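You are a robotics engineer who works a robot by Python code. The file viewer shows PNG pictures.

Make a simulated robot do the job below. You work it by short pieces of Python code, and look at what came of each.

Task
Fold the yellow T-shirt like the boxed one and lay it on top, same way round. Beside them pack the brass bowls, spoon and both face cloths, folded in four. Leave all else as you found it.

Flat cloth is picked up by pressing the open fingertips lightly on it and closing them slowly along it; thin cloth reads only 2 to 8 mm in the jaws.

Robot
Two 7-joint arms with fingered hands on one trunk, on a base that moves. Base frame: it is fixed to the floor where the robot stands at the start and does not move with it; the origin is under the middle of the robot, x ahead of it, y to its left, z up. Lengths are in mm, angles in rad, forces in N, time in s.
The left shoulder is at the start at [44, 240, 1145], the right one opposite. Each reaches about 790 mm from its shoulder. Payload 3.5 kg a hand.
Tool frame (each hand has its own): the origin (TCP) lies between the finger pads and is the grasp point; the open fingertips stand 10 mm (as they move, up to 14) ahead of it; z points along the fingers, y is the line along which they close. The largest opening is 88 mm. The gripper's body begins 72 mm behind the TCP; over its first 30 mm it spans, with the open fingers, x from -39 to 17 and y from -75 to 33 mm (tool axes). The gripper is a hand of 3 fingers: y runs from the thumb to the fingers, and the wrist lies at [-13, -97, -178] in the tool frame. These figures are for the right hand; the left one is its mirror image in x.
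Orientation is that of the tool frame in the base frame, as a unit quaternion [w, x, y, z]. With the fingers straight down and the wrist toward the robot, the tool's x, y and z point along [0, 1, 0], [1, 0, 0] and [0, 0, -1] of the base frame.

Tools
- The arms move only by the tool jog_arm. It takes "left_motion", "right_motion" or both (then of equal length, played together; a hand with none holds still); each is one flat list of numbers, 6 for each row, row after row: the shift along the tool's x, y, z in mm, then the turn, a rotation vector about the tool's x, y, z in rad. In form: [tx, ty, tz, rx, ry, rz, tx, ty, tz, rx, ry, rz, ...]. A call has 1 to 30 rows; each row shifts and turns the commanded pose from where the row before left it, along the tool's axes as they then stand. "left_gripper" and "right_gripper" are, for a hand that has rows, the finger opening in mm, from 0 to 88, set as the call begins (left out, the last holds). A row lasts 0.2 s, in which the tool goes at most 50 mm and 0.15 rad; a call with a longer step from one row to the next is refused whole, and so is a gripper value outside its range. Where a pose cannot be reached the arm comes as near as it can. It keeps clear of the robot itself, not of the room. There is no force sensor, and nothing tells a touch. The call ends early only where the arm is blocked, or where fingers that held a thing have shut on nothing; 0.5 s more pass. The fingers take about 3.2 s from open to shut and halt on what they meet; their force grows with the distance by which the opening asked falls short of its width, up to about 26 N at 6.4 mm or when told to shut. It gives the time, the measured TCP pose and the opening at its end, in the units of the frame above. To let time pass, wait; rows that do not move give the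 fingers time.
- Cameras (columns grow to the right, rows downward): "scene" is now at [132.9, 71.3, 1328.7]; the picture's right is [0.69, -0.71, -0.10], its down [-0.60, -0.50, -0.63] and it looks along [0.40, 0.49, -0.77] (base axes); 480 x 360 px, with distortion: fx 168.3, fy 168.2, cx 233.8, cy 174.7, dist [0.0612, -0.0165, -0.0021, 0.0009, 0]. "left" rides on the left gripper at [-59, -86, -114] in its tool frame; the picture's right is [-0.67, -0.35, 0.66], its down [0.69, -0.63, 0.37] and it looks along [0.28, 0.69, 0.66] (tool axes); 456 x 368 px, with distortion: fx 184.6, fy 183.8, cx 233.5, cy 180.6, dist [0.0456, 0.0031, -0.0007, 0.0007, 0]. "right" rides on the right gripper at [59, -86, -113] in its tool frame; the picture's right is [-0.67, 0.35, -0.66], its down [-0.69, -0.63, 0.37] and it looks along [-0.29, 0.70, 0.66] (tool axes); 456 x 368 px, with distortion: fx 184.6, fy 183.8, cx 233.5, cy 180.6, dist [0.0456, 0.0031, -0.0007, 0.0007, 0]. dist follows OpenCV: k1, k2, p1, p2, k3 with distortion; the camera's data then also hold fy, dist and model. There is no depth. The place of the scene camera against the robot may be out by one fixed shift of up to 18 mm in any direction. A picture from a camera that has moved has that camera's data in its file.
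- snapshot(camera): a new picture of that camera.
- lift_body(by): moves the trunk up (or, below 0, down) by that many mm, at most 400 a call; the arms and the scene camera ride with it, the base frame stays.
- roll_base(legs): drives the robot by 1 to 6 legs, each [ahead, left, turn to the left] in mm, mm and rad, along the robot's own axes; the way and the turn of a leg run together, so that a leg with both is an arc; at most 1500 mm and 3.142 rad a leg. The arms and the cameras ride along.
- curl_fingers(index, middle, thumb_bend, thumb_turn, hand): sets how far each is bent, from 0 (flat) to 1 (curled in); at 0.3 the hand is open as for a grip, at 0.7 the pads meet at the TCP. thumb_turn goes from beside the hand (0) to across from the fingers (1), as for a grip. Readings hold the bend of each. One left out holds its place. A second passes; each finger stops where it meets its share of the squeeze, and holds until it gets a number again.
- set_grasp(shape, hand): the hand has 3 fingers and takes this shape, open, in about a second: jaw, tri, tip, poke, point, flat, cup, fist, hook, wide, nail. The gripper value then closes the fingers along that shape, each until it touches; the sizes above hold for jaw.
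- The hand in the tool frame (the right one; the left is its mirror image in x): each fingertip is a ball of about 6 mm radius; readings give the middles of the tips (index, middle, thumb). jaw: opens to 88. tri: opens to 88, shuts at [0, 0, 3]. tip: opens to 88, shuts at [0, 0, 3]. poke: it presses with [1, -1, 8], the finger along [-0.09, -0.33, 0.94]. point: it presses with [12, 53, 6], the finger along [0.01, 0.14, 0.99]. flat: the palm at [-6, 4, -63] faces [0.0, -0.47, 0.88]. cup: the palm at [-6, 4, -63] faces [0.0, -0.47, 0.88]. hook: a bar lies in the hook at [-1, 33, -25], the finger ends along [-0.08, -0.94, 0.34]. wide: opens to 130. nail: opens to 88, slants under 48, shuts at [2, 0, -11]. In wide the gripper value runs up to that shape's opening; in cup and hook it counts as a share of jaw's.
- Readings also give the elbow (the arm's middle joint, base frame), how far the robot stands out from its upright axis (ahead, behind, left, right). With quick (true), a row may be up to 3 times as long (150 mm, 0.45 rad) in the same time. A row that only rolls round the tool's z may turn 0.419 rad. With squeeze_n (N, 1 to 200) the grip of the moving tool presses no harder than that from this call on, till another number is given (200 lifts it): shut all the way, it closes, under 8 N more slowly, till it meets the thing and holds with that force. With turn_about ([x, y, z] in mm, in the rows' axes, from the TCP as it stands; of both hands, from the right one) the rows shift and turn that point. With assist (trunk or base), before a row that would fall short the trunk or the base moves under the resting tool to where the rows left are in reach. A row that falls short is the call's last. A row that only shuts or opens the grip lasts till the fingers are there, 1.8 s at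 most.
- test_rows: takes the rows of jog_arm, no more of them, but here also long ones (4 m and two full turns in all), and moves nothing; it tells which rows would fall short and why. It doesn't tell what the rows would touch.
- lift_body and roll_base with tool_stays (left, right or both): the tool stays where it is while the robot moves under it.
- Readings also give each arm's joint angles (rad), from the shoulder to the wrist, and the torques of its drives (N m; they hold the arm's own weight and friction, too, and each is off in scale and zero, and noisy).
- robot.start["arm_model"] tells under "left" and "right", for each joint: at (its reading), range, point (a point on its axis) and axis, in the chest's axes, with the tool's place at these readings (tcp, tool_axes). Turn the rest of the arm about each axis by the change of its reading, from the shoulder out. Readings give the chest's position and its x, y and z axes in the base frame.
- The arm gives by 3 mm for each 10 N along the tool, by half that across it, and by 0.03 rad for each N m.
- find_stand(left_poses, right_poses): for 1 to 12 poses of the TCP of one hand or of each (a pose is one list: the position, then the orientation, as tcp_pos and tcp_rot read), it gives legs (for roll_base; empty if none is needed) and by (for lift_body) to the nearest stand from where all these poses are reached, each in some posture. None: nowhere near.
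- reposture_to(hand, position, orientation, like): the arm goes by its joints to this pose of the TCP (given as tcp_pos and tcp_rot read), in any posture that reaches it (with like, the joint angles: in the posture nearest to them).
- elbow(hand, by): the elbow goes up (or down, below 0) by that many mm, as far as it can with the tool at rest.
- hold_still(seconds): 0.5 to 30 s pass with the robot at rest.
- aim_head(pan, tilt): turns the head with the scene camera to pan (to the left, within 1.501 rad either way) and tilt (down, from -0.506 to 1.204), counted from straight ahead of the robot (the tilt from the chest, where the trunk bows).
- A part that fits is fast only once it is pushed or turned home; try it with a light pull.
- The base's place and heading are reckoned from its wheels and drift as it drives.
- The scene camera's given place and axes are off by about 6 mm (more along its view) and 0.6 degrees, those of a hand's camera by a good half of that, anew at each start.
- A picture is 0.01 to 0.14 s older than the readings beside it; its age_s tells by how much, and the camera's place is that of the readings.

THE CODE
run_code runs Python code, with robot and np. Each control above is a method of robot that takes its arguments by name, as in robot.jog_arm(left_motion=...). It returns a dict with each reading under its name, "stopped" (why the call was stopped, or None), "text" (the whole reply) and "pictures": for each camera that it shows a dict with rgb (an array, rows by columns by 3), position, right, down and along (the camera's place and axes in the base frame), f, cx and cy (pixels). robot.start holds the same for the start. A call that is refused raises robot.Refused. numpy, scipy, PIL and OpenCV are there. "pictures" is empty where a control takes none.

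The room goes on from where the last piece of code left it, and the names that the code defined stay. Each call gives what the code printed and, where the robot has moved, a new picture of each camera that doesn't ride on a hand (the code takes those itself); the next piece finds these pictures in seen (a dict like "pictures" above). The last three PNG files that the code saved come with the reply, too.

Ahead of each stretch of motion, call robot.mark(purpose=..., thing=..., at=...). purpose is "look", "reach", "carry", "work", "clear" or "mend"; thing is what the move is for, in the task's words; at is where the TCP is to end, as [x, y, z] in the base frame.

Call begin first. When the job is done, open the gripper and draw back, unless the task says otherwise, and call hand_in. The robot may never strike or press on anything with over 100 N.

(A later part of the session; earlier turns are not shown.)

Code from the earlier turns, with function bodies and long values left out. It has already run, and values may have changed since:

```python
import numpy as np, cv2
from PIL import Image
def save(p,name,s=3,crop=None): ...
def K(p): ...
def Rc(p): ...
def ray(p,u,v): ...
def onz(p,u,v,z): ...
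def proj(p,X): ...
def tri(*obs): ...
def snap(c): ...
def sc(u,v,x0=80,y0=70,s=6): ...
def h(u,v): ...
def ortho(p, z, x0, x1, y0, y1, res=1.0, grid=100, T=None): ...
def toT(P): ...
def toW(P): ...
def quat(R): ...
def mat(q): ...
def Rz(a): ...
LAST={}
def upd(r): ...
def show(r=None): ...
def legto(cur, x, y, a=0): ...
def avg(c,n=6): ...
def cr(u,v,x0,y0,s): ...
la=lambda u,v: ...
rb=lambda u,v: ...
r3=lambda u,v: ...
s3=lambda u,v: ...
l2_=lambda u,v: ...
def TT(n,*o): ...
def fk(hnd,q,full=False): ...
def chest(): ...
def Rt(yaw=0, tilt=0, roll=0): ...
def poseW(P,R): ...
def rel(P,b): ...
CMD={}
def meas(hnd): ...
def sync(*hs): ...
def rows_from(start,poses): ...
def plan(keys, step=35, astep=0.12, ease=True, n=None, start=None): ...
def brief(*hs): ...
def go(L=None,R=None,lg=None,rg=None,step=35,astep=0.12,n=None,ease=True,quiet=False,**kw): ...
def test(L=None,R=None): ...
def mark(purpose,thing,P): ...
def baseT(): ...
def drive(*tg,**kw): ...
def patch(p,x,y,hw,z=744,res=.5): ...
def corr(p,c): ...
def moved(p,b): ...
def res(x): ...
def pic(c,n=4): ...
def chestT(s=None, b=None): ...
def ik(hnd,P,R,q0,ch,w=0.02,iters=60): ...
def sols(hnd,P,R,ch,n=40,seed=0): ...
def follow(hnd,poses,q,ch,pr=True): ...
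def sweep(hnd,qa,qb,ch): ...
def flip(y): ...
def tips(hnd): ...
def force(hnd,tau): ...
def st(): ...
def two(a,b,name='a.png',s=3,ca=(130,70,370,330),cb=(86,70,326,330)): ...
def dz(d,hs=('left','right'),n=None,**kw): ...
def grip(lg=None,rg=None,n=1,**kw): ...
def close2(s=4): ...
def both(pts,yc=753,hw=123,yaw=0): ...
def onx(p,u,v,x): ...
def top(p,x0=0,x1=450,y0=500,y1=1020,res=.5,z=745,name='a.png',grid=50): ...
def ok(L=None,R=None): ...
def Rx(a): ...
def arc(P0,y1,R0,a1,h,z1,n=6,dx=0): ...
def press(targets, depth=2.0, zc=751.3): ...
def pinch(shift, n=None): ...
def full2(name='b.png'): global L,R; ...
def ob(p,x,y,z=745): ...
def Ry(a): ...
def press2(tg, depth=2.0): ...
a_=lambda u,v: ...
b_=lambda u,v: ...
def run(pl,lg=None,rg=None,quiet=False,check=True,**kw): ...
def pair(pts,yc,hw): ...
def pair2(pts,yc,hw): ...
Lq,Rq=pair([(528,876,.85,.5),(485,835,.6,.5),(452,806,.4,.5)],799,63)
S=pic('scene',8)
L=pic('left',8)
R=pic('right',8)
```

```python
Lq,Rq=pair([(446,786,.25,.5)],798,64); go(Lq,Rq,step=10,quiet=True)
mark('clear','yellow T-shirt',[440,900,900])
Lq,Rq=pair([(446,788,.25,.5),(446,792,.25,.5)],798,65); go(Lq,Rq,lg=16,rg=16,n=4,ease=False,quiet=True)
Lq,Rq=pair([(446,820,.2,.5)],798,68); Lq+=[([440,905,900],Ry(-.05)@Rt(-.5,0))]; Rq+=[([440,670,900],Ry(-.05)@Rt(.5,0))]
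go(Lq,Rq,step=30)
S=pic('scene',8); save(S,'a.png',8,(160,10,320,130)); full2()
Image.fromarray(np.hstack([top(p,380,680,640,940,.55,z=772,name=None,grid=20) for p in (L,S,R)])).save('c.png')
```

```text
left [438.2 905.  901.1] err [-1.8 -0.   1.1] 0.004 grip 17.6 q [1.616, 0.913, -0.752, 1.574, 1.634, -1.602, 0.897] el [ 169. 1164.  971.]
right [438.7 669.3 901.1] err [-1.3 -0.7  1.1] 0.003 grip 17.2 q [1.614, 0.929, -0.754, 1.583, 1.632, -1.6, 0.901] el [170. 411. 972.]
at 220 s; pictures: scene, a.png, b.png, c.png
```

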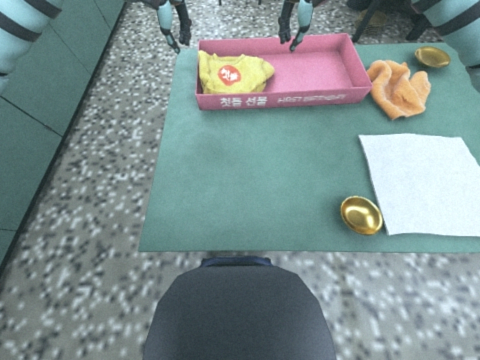

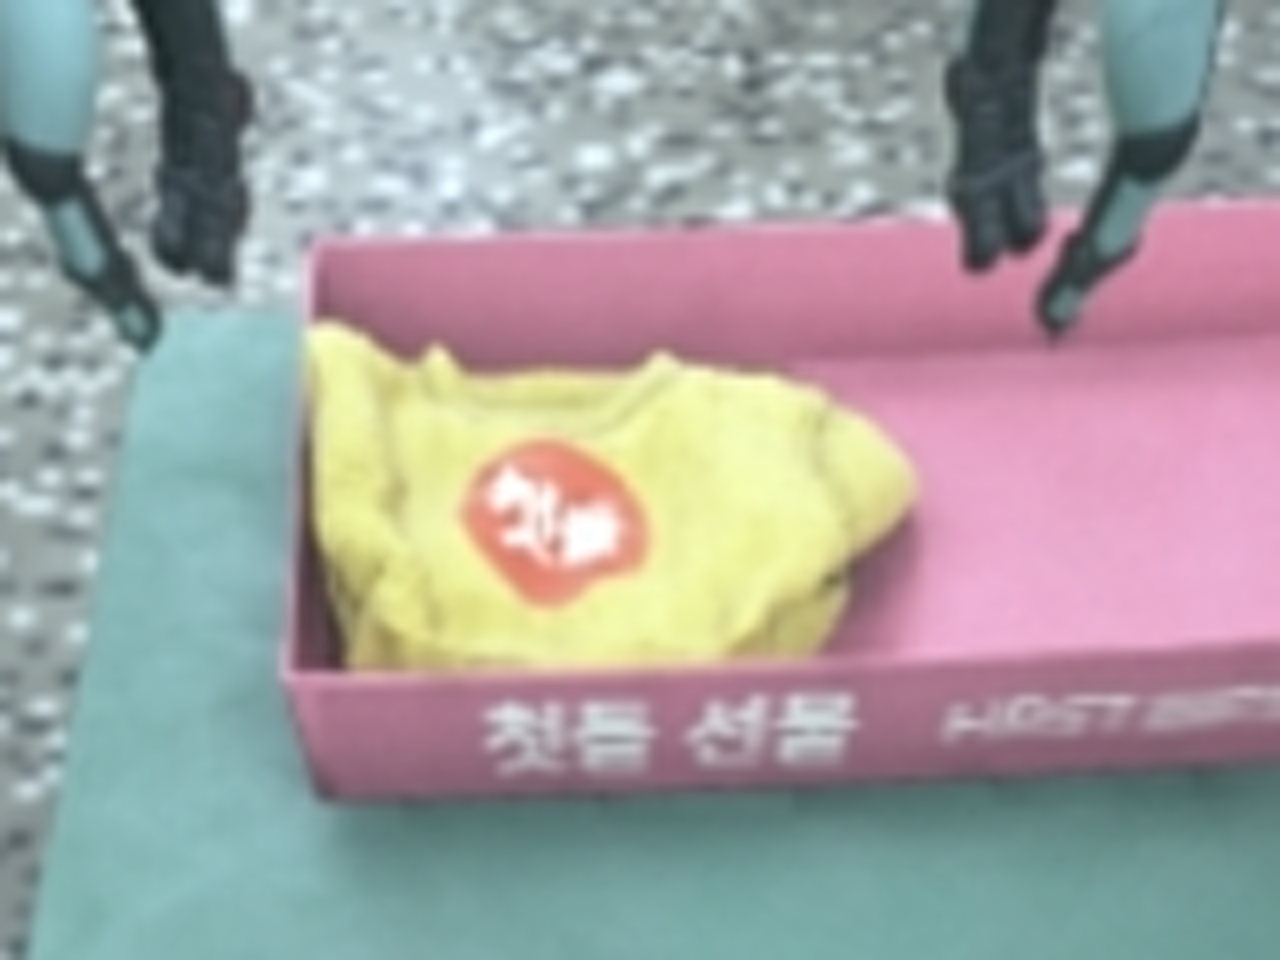

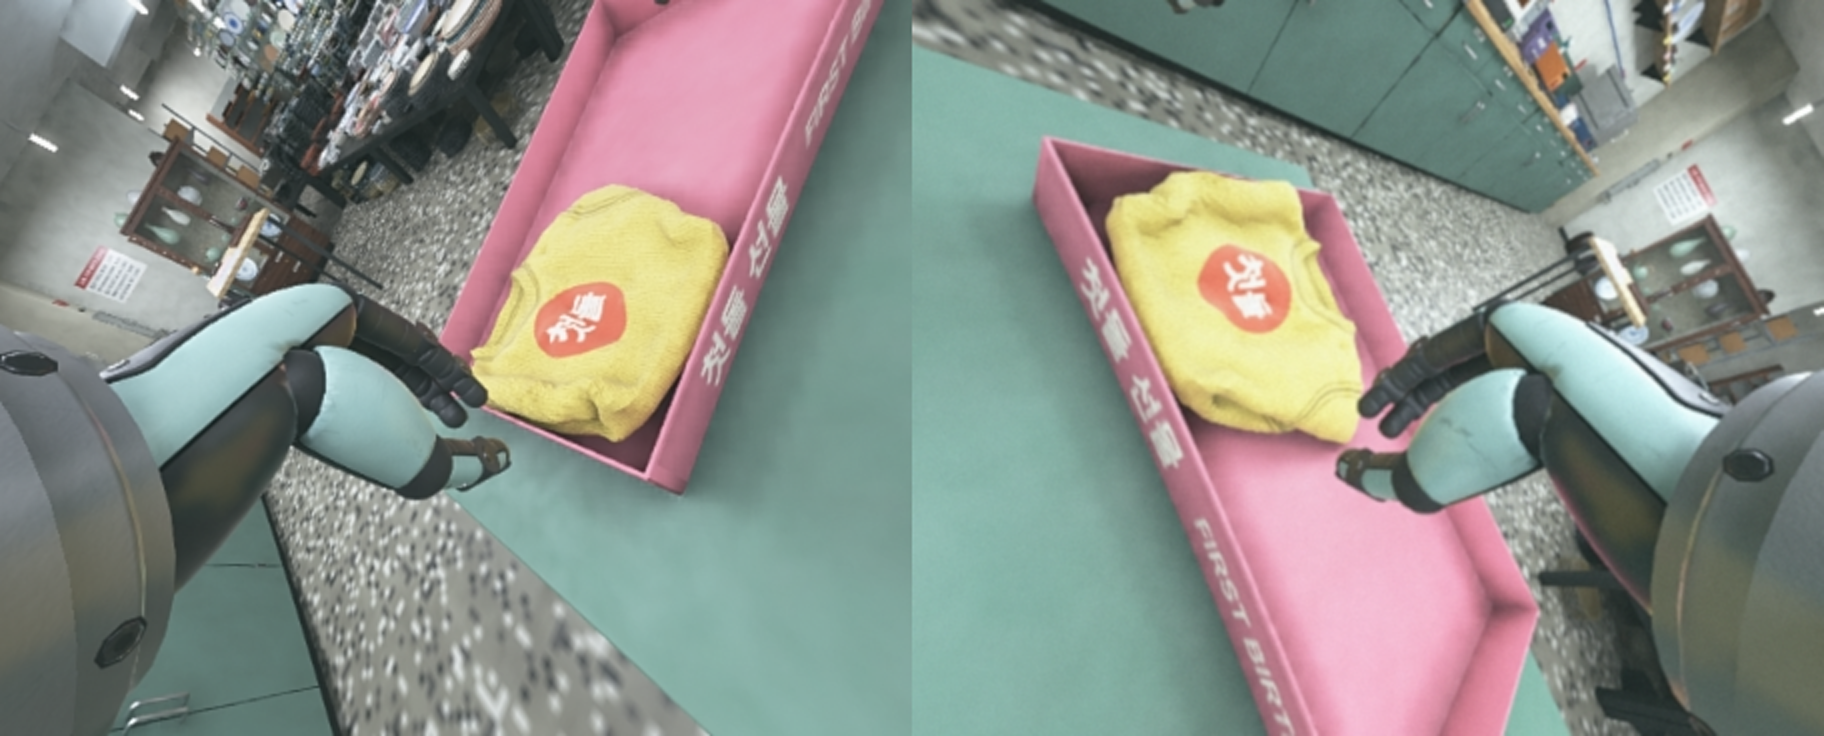

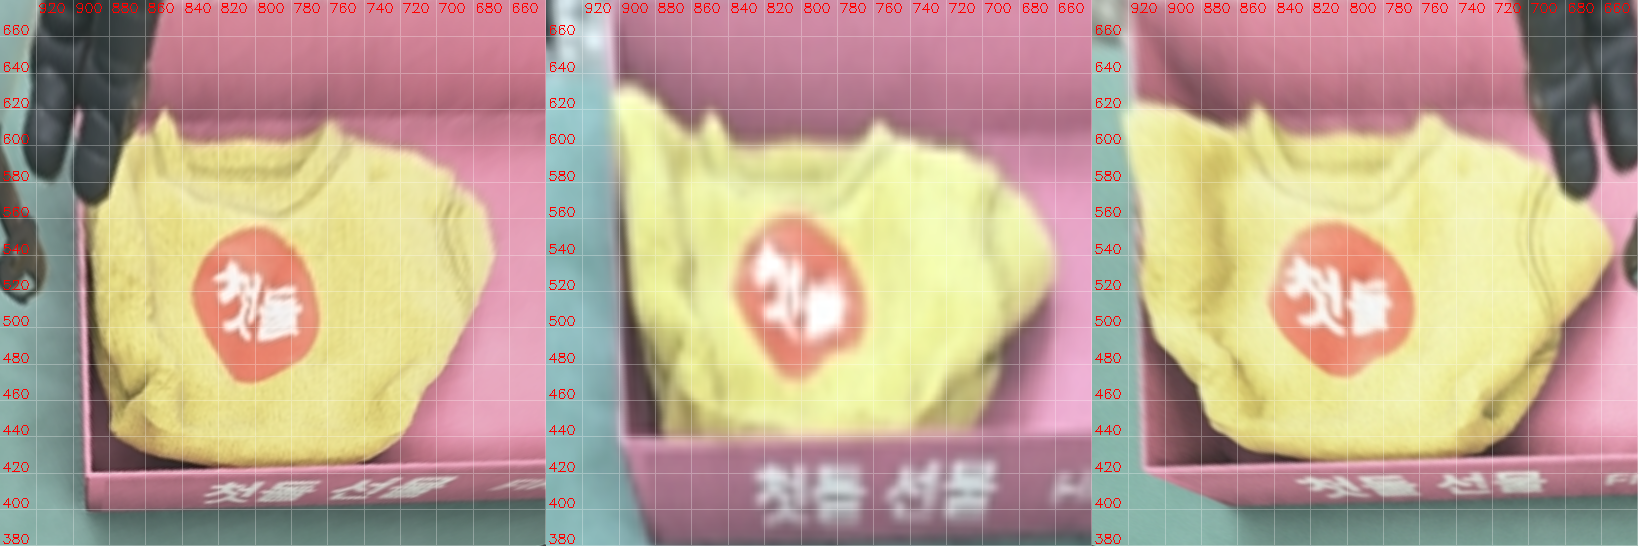

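```python
TT('print',(S,*cr(553,520,160,10,8)),(L,*cr(580,320,0,0,2)),(R,*cr(1246-912,288,0,0,2)))
def sweepz(pa,pb,x0,x1,y0,y1,zs,res=1.5,win=13):
    best=None
    for z in zs:
        g=[cv2.cvtColor(ortho(p,z,x0,x1,y0,y1,res,grid=0,T=toW),cv2.COLOR_RGB2GRAY).astype(np.float32) for p in (pa,pb)]
        g=[cv2.GaussianBlur(a,(0,0),1.2) for a in g]
        m=[cv2.blur(a,(win,win)) for a in g]; v=[cv2.blur(a*a,(win,win))-b*b for a,b in zip(g,m)]
        c=(cv2.blur(g[0]*g[1],(win,win))-m[0]*m[1])/np.sqrt((v[0]+1)*(v[1]+1))
        if best is None: best=c.copy(); Z=np.full(c.shape,float(z))
        k=c>best; best[k]=c[k]; Z[k]=z
    return Z,best
Z,c=sweepz(L,R,420,620,660,890,np.arange(745,805,1.5))
np.set_printoptions(linewidth=200)
print('y   ',np.arange(890,660,-1.5)[5::10].round().astype(int))
for i in range(5,Z.shape[0],10): print(int(620-i*1.5),np.where(c[i,5::10]>.6,Z[i,5::10],0).astype(int))
two(L,R,'b.png',s=5,ca=(220,80,380,250),cb=(85,70,245,240))
```

```text
print [507.1 800.7 777.4] [1.6, 2.2, 0.9]
y    [882 868 852 838 822 808 792 778 762 748 732 718 702 688 672]
612 [746   0 770 769 791 790 790 770 754 803 761 758 760 749 779]
597 [757   0 800 803 803 802 800 803 802 803 803 769 767 757   0]
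582 [745   0 769 767 767 797 796 778 778 797 797 799 787 767 769]
567 [746   0 773 770 746 803 803 779 803 773   0 803 797 773   0]
552 [745 784 746 778 794 772 772 770 778 778   0 791 776 775 794]
537 [748 785 779 779 787 785 778 772 769 781   0 793 778 778 769]
522 [797 754 784 779 784 781 782 772 769 782   0   0 779 778 764]
507 [799 746 787 781 785   0 772 773 770 773   0   0 781 769 767]
492 [796 748 790 781 779 770 772 775 772 778   0 748 781 764 766]
477 [793 796 767 779 775 772 778 778 775 781 745 787 781 760 754]
462 [772 799 803 784   0 775 781 784   0 785 754 787 760 758 749]
447 [766 760 745 748 748 749 749 751 752 784 790 763 763 760 758]
432 [761 763 791 785 782 782 785 785 785 787 787   0   0   0 794]
at 220 s; pictures: b.png
```

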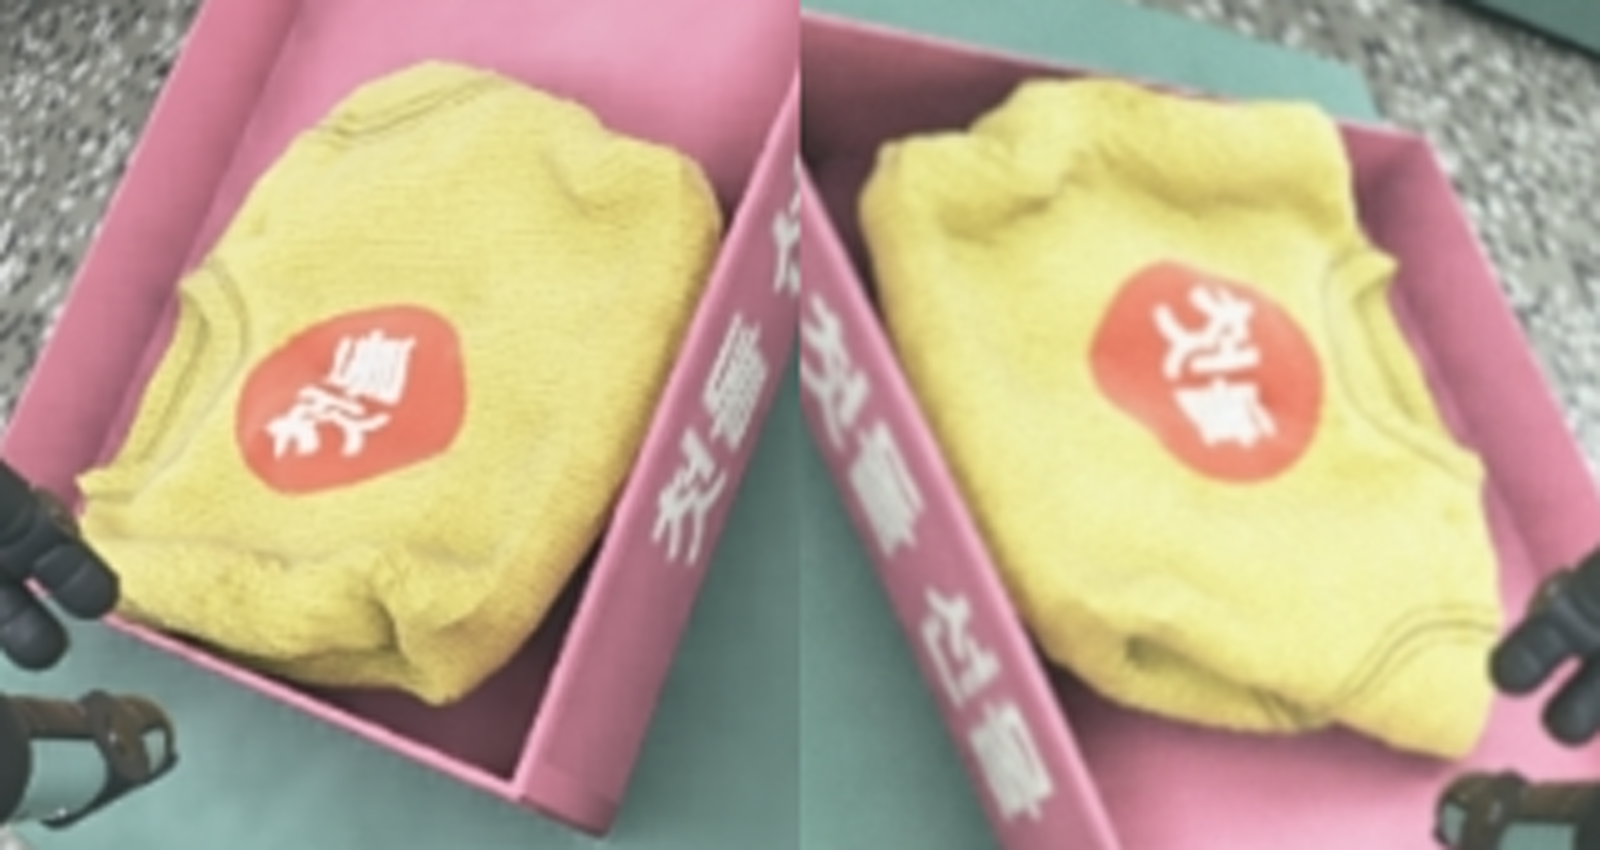

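```python
mark('mend','yellow T-shirt',[448,858,775])
Lq,Rq=pair([(448,830,.08,.5),(448,800,.08,.5),(448,774,.08,.5)],798,60); go(Lq,Rq,lg=26,rg=26,step=26,quiet=True); st()
grip(0,0); st()
Lq,Rq=pair([(452,815,.15,.5)],798,60); go(Lq,Rq,step=14,quiet=True); full2(); S=pic('scene'); save(S,'a.png',6,(150,0,350,140))
```

```text
left [446.5 857.6 774.8] err [-1.5 -0.4  0.8] g 26.8 tipz [773.4 774.4 771.8] tau [14.51, 4.98, 5.35, 2.39, -0.09, 0.13] bend [0.58, 0.58, 0.58, 1.0]
right [447.5 737.9 775.3] err [-0.5 -0.1  1.3] g 26.4 tipz [773.1 774.3 771.8] tau [10.89, 3.07, 3.25, 2.03, 0.33, 0.02] bend [0.58, 0.59, 0.58, 1.0]
left [446.5 857.4 775.1] err [-1.5 -0.6  1.1] g 0.0 tipz [770.3 771.5 771.6] tau [14.4, 4.83, 5.39, 2.08, -0.2, 0.01] bend [0.7, 0.71, 0.7, 1.0]
right [446.7 737.8 775. ] err [-1.3 -0.2  1. ] g 0.0 tipz [771.3 770.4 770. ] tau [12.81, 4.63, 4.58, 1.71, -0.25, 0.04] bend [0.7, 0.69, 0.7, 1.0]
at 226 s; pictures: scene, b.png, a.png
```

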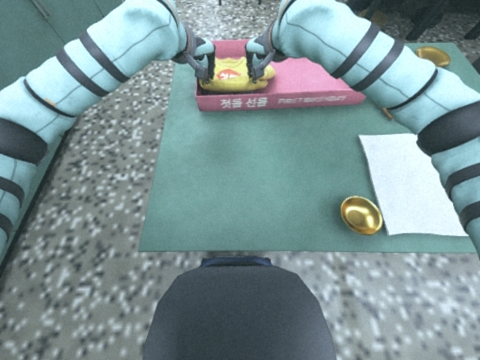

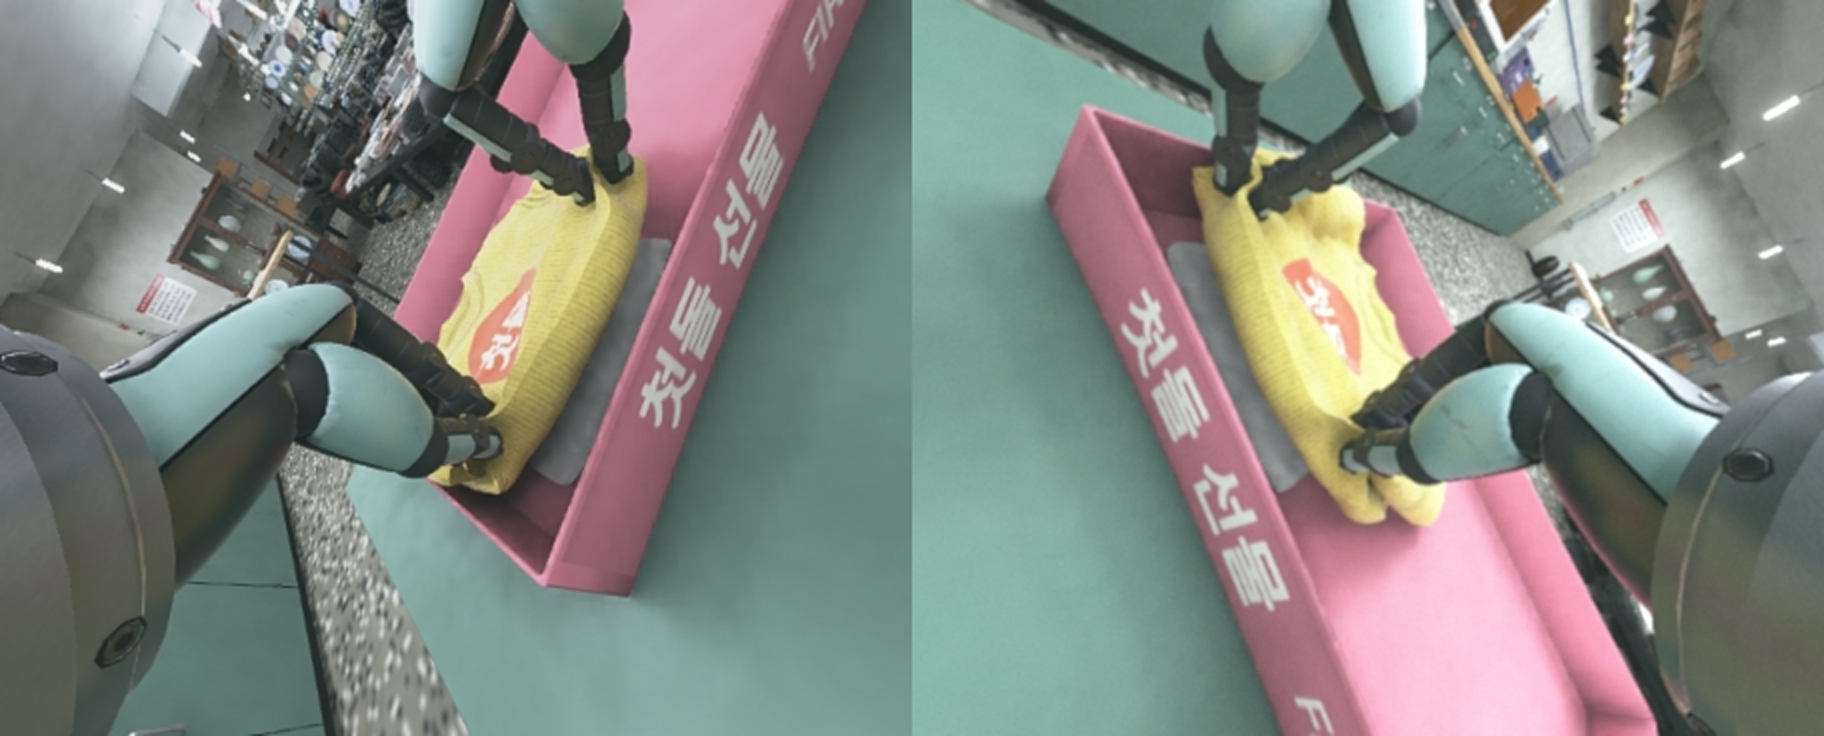

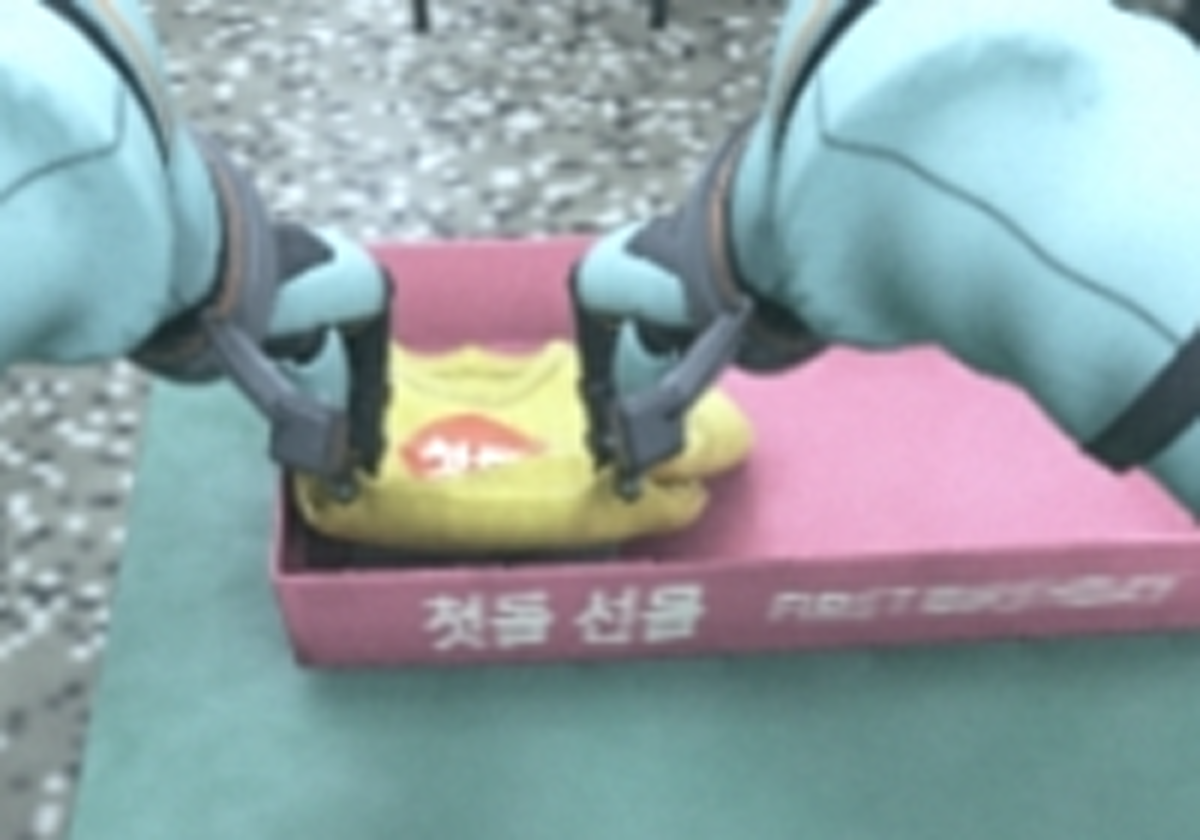

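```python
S=pic('scene',4)
save(S,'a.png',2)
st()
```

```text
left [450.4 857.4 815.8] err [-1.6 -0.6  0.8] g 0.0 tipz [811.  812.7 811.9] tau [15.68, 4.64, 6.18, 1.84, -0.13, 0.09] bend [0.7, 0.71, 0.7, 1.0]
right [451.  737.9 816. ] err [-1.  -0.1  1. ] g 0.0 tipz [812.3 812.  810.5] tau [13.27, 4.41, 4.87, 1.57, -0.21, 0.04] bend [0.7, 0.69, 0.7, 1.0]
at 226 s; pictures: a.png
```

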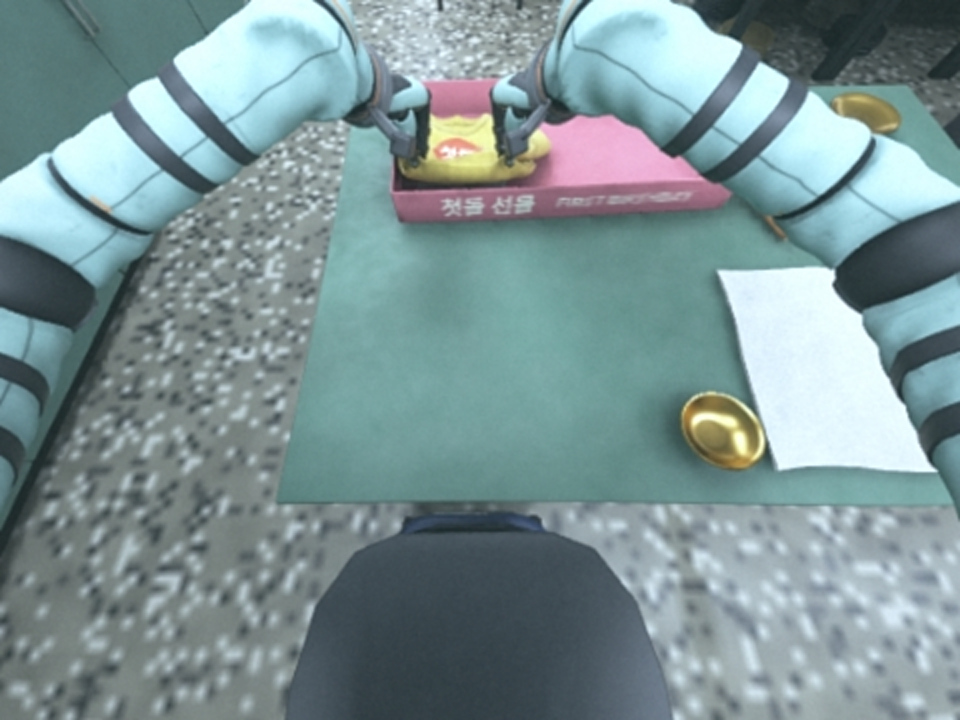

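```python
full2()
save(S,'a.png',5,(160,20,320,130))
print(baseT(),chestT())
```

```text
(np.float64(-239.81535448703062), np.float64(789.1266348009423), 0.0010000000000000009) (array([-154.6773,  787.9937,  989.2   ]), array([[ 0.9339, -0.0032,  0.3576],
       [ 0.003 ,  1.    ,  0.0012],
       [-0.3575,  0.    ,  0.9339]]))
at 226 s; pictures: b.png, a.png
```

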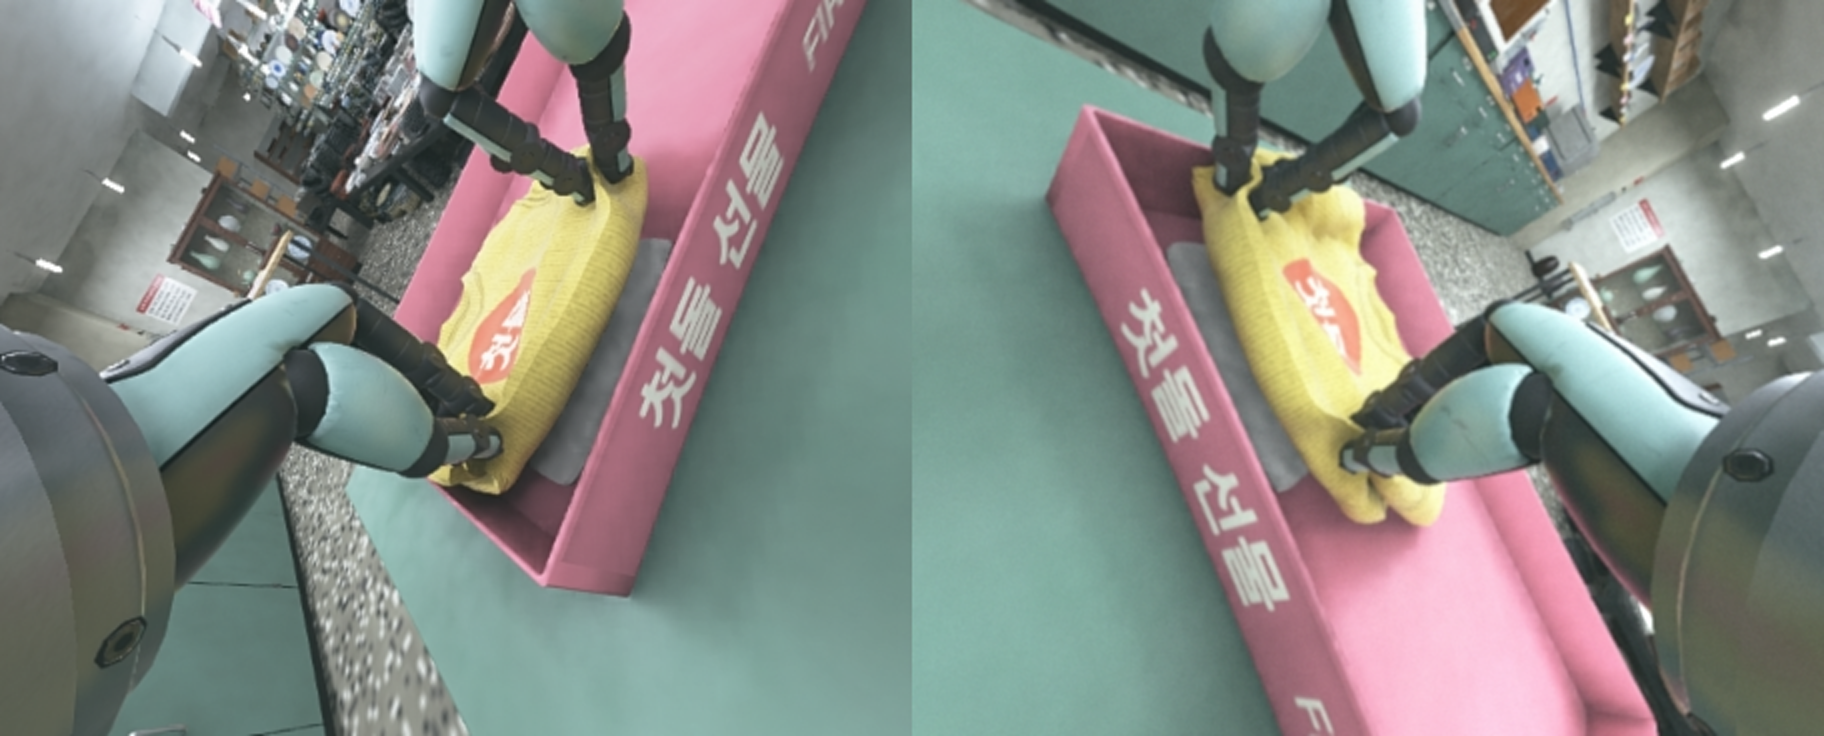

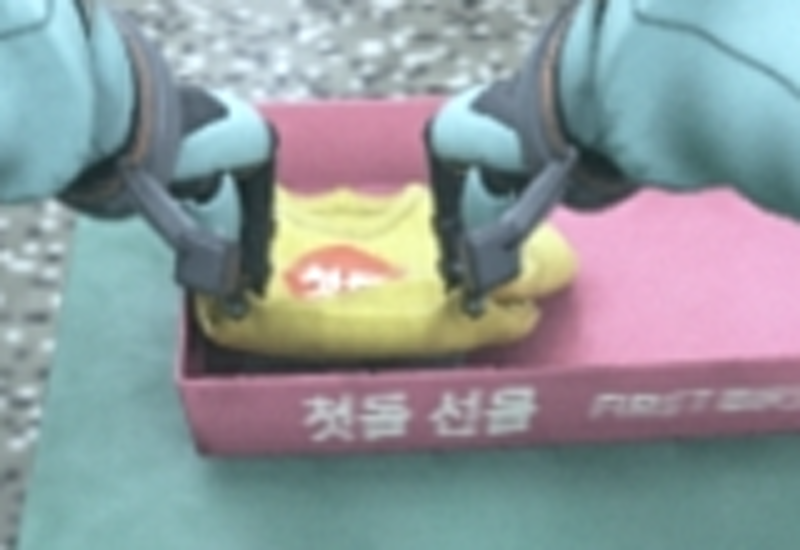

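```python
mark('mend','yellow T-shirt',[520,798,1010])
Lk,Rk=pair([(480,865,0.3,.5),(525,925,0.55,.5),(530,975,0.65,.5),(520,1015,0.7,.5)],798,60)
go(Lk,Rk,step=22)
full2()
S=pic('scene',4); save(S,'a.png',2)
```

```text
left [ 518.   858.  1015.8] err [-2.   0.   0.8] 0.005 grip 0.0 q [1.686, 0.785, -0.723, 1.539, 0.923, -1.22, 0.792] el [ 186. 1125.  977.]
right [ 518.1  738.  1016.7] err [-1.9 -0.   1.7] 0.007 grip 0.0 q [1.719, 0.754, -0.757, 1.522, 0.899, -1.236, 0.831] el [192. 464. 982.]
at 229 s; pictures: scene, b.png, a.png
```

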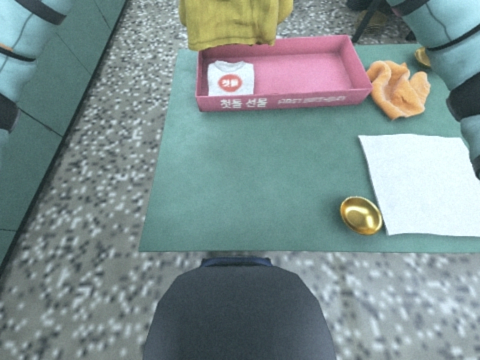

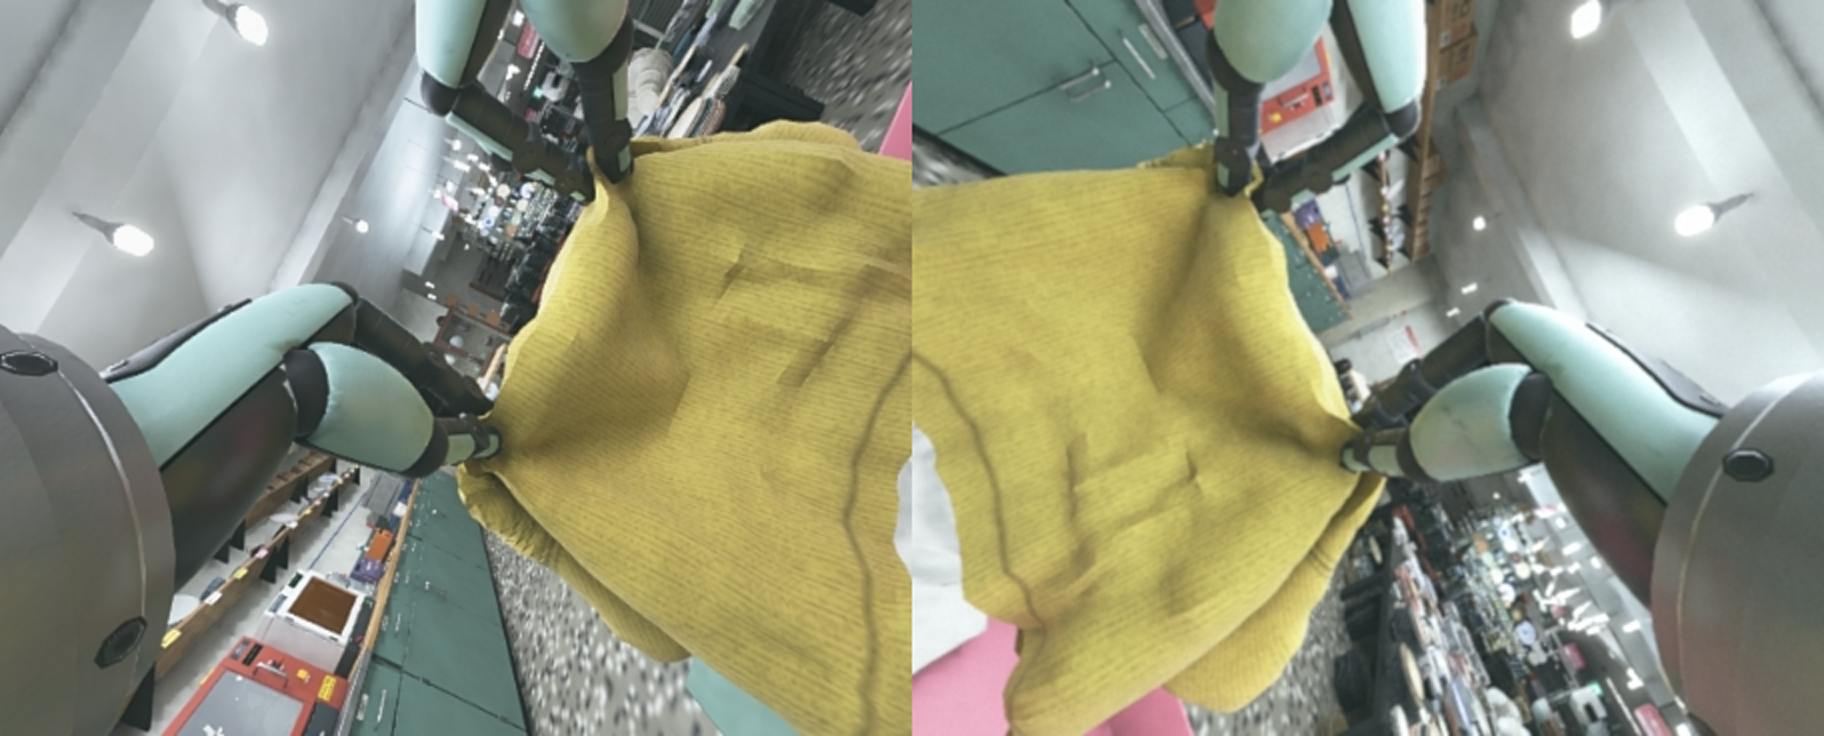

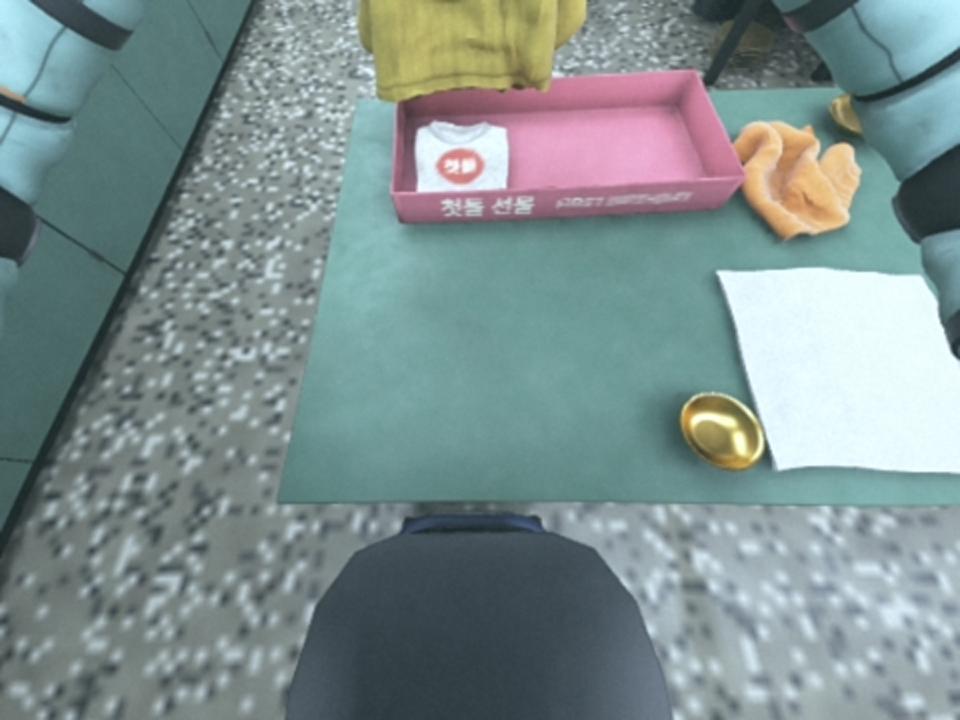

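```python
for bx in (-390,-420):
    ch=chestT(-140,(bx,775,0)); q=np.array(LAST['left_joint angles'])
    print(bx)
    Lk,Rk=pair([(520+bx+240,1015,.7,.5),(200,1000,.3,.5),(70,945,.1,.5),(75,905,0.1,.5),(130,820,0.1,.5),(205,760,.15,.5),(130,800,.1,.5),(65,752,0.0,.55),(120,860,.1,.55),(225,890,.3,.55),(330,850,.45,.55),(385,765,.45,.55)],775,60)
    follow('left',Lk,q,ch)
```

```text
-390
  left [ 370  835 1015] [ 1.7   0.76 -0.73  1.49  0.91 -1.2   0.78] 0.3 0.001 [  39. 1099.  976.]
  left [ 200  835 1000] [ 1.76  0.93 -0.71  1.96  1.6  -1.86  1.33] 0.0 0.0 [  22. 1141. 1010.]
  left [ 70 835 945] [ 1.81  1.05 -0.81  2.36  1.9  -1.96  1.8 ] 0.0 0.0 [   5. 1166. 1032.]
  left [ 75 835 905] [ 1.69  1.03 -0.83  2.4   1.76 -1.94  1.79] 0.1 0.0 [   6. 1169.  999.]
  left [130 835 820] [ 1.4   0.93 -0.86  2.24  1.38 -1.77  1.52] 0.0 0.0 [  -3. 1168.  917.]
  left [205 835 760] [ 1.29  0.83 -0.87  1.96  1.09 -1.49  1.21] 0.0 0.0 [  -9. 1153.  874.]
  left [130 835 800] [ 1.34  0.91 -0.86  2.24  1.31 -1.75  1.5 ] 0.0 0.0 [  -9. 1168.  899.]
  left [ 65 835 752] [ 1.23  0.91 -0.93  2.38  1.27 -1.77  1.58] 0.4 0.001 [ -26. 1178.  872.]
  left [120 835 860] [ 1.49  0.96 -0.8   2.27  1.54 -1.82  1.51] 0.0 0.0 [   2. 1169.  942.]
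  left [225 835 890] [ 1.48  0.87 -0.73  1.98  1.28 -1.64  1.16] 0.0 0.0 [  12. 1148.  930.]
  left [330 835 850] [ 1.43  0.73 -0.76  1.61  0.93 -1.23  0.81] 0.0 0.0 [  18. 1117.  898.]
  left [385 835 765] [ 1.41  0.6  -0.83  1.24  0.78 -0.87  0.61] 0.0 0.0 [  21. 1082.  873.]
-420
  left [ 340  835 1015] [ 1.7   0.76 -0.73  1.49  0.91 -1.2   0.78] 0.3 0.001 [   9. 1099.  976.]
  left [ 200  835 1000] [ 1.76  0.9  -0.71  1.85  1.55 -1.79  1.22] 0.0 0.0 [  -4. 1132. 1006.]
  left [ 70 835 945] [ 1.77  1.04 -0.8   2.26  1.85 -1.92  1.68] 0.0 0.0 [ -23. 1164. 1021.]
  left [ 75 835 905] [ 1.66  1.01 -0.82  2.29  1.71 -1.89  1.66] 0.1 0.0 [ -23. 1167.  990.]
  left [130 835 820] [ 1.41  0.91 -0.84  2.13  1.36 -1.71  1.41] 0.0 0.0 [ -30. 1163.  914.]
  left [205 835 760] [ 1.31  0.79 -0.86  1.83  1.1  -1.43  1.11] 0.0 0.0 [ -33. 1142.  875.]
  left [130 835 800] [ 1.35  0.89 -0.84  2.13  1.29 -1.69  1.38] 0.0 0.0 [ -35. 1162.  898.]
  left [ 65 835 752] [ 1.24  0.9  -0.9   2.28  1.27 -1.7   1.46] 0.3 0.0 [ -54. 1175.  873.]
  left [120 835 860] [ 1.48  0.94 -0.79  2.15  1.51 -1.76  1.39] 0.0 0.0 [ -25. 1164.  939.]
  left [225 835 890] [ 1.5   0.84 -0.73  1.85  1.26 -1.57  1.05] 0.0 0.0 [ -13. 1138.  930.]
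  left [330 835 850] [ 1.47  0.69 -0.76  1.45  0.93 -1.14  0.7 ] 0.0 0.0 [  -4. 1101.  904.]
  left [385 835 765] [ 1.48  0.53 -0.83  1.03  0.84 -0.77  0.45] 0.0 0.0 [   1. 1057.  885.]
at 229 s; pictures: none, as the robot has not moved
```

```python
mark('mend','yellow T-shirt',[45,778,950])
drive((-400,775,0))
yc=(CMD['left'][0][1]+CMD['right'][0][1])/2; print(yc)
Lk,Rk=pair([(200,995,.35,.5),(50,950,.1,.5)],778,60)
go(Lk,Rk,step=28)
full2()
S=pic('scene',4); save(S,'a.png',2)
```

```text
base [-400.069  777.609    0.009] None
785.1819930846004
left [ 48.8 838.4 949.2] err [-1.2  0.4 -0.8] 0.004 grip 0.0 q [1.878, 1.091, -0.85, 2.396, 1.934, -1.92, 1.829] el [ -15. 1172. 1053.]
right [ 49.6 718.  950. ] err [-0.4 -0.   0. ] 0.003 grip 0.0 q [1.902, 1.072, -0.873, 2.388, 1.934, -1.934, 1.864] el [  -7.  385. 1057.]
at 236 s; pictures: scene, b.png, a.png
```

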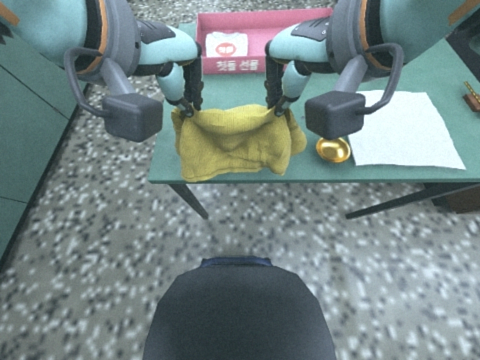

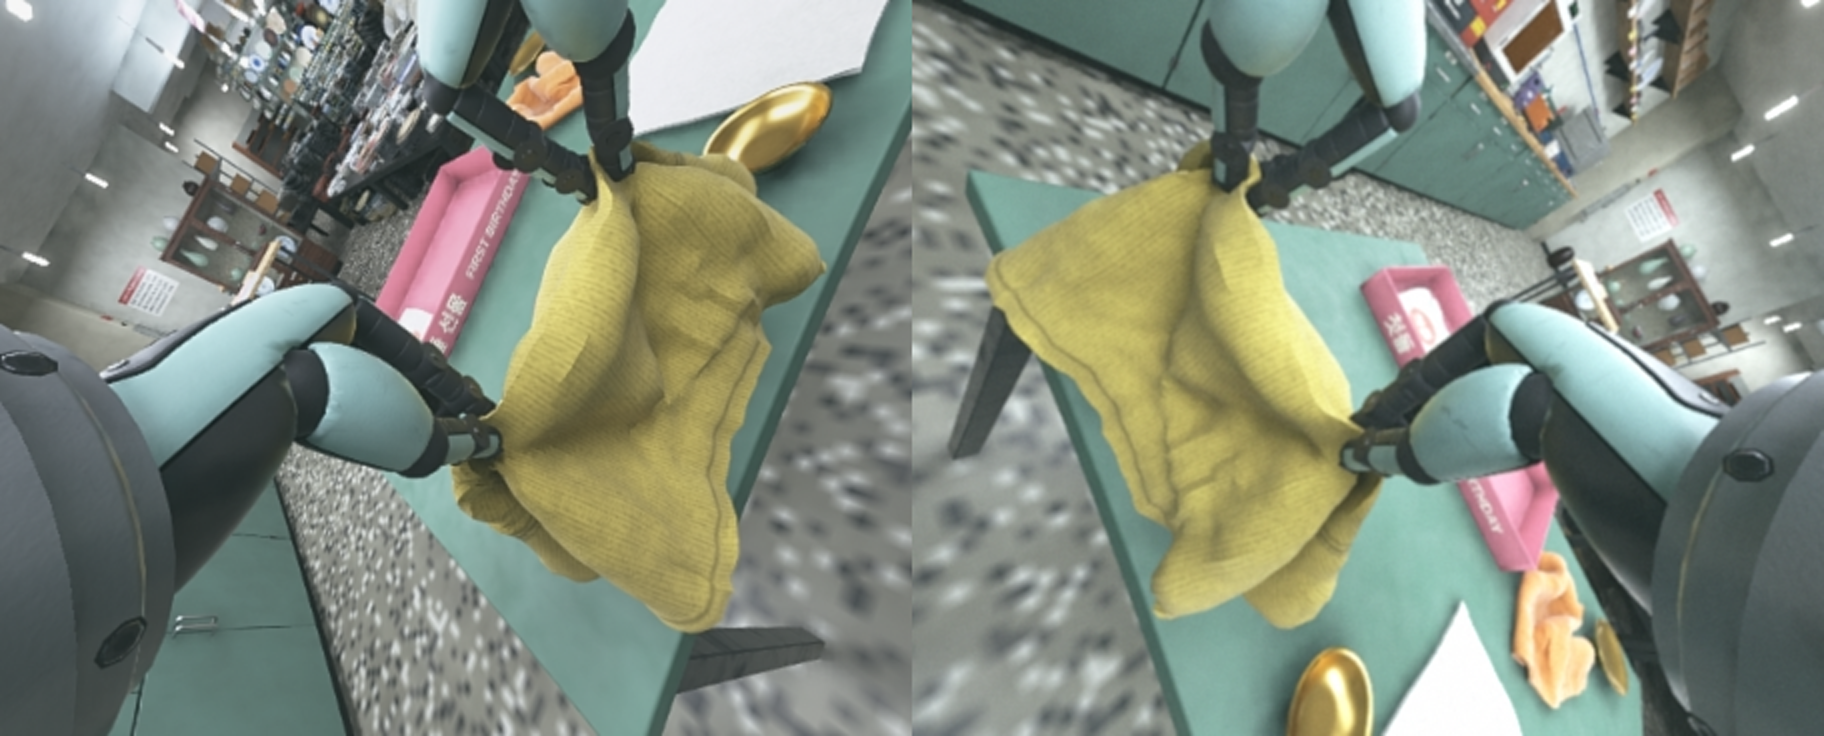

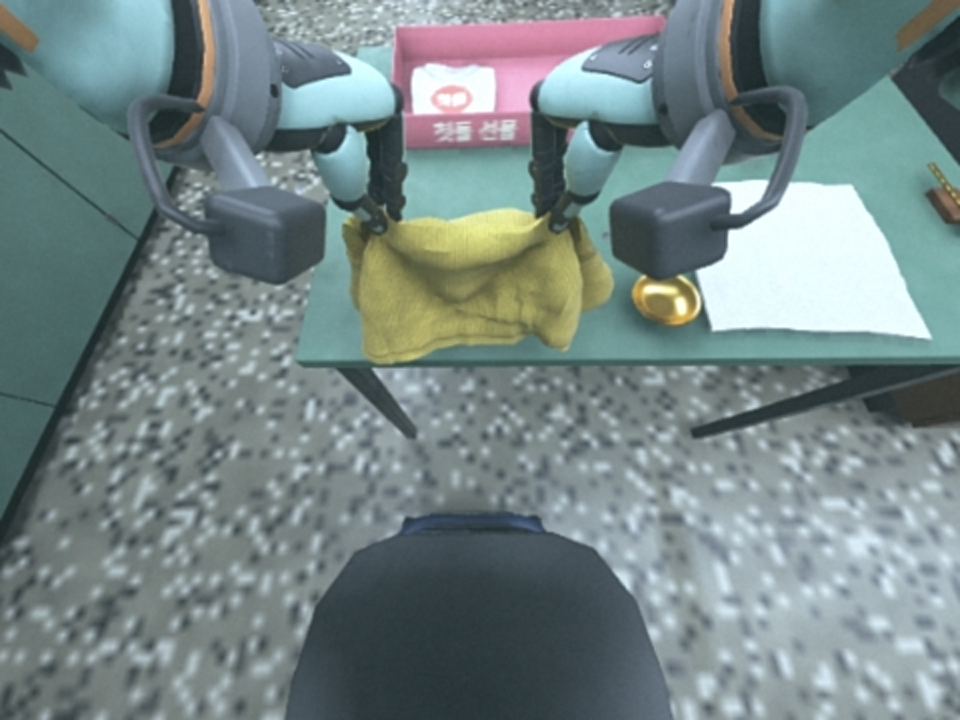

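```python
mark('mend','yellow T-shirt',[205,778,765])
Lk,Rk=pair([(42,925,.1,.5),(72,880,.1,.5),(138,815,.15,.5),(205,765,.2,.5)],778,60)
go(Lk,Rk,step=18)
full2()
S=pic('scene',4); top(S,-30,450,520,1020,z=752)
```

```text
left [204.7 837.9 765.5] err [-0.3 -0.1  0.5] 0.0 grip 0.0 q [1.332, 0.86, -0.932, 1.967, 1.038, -1.438, 1.232] el [ -19. 1159.  888.]
right [205.1 718.3 765.2] err [0.1 0.3 0.2] 0.001 grip 0.0 q [1.346, 0.857, -0.949, 1.965, 1.033, -1.447, 1.262] el [-12. 394. 891.]
at 240 s; pictures: scene, b.png, a.png
```

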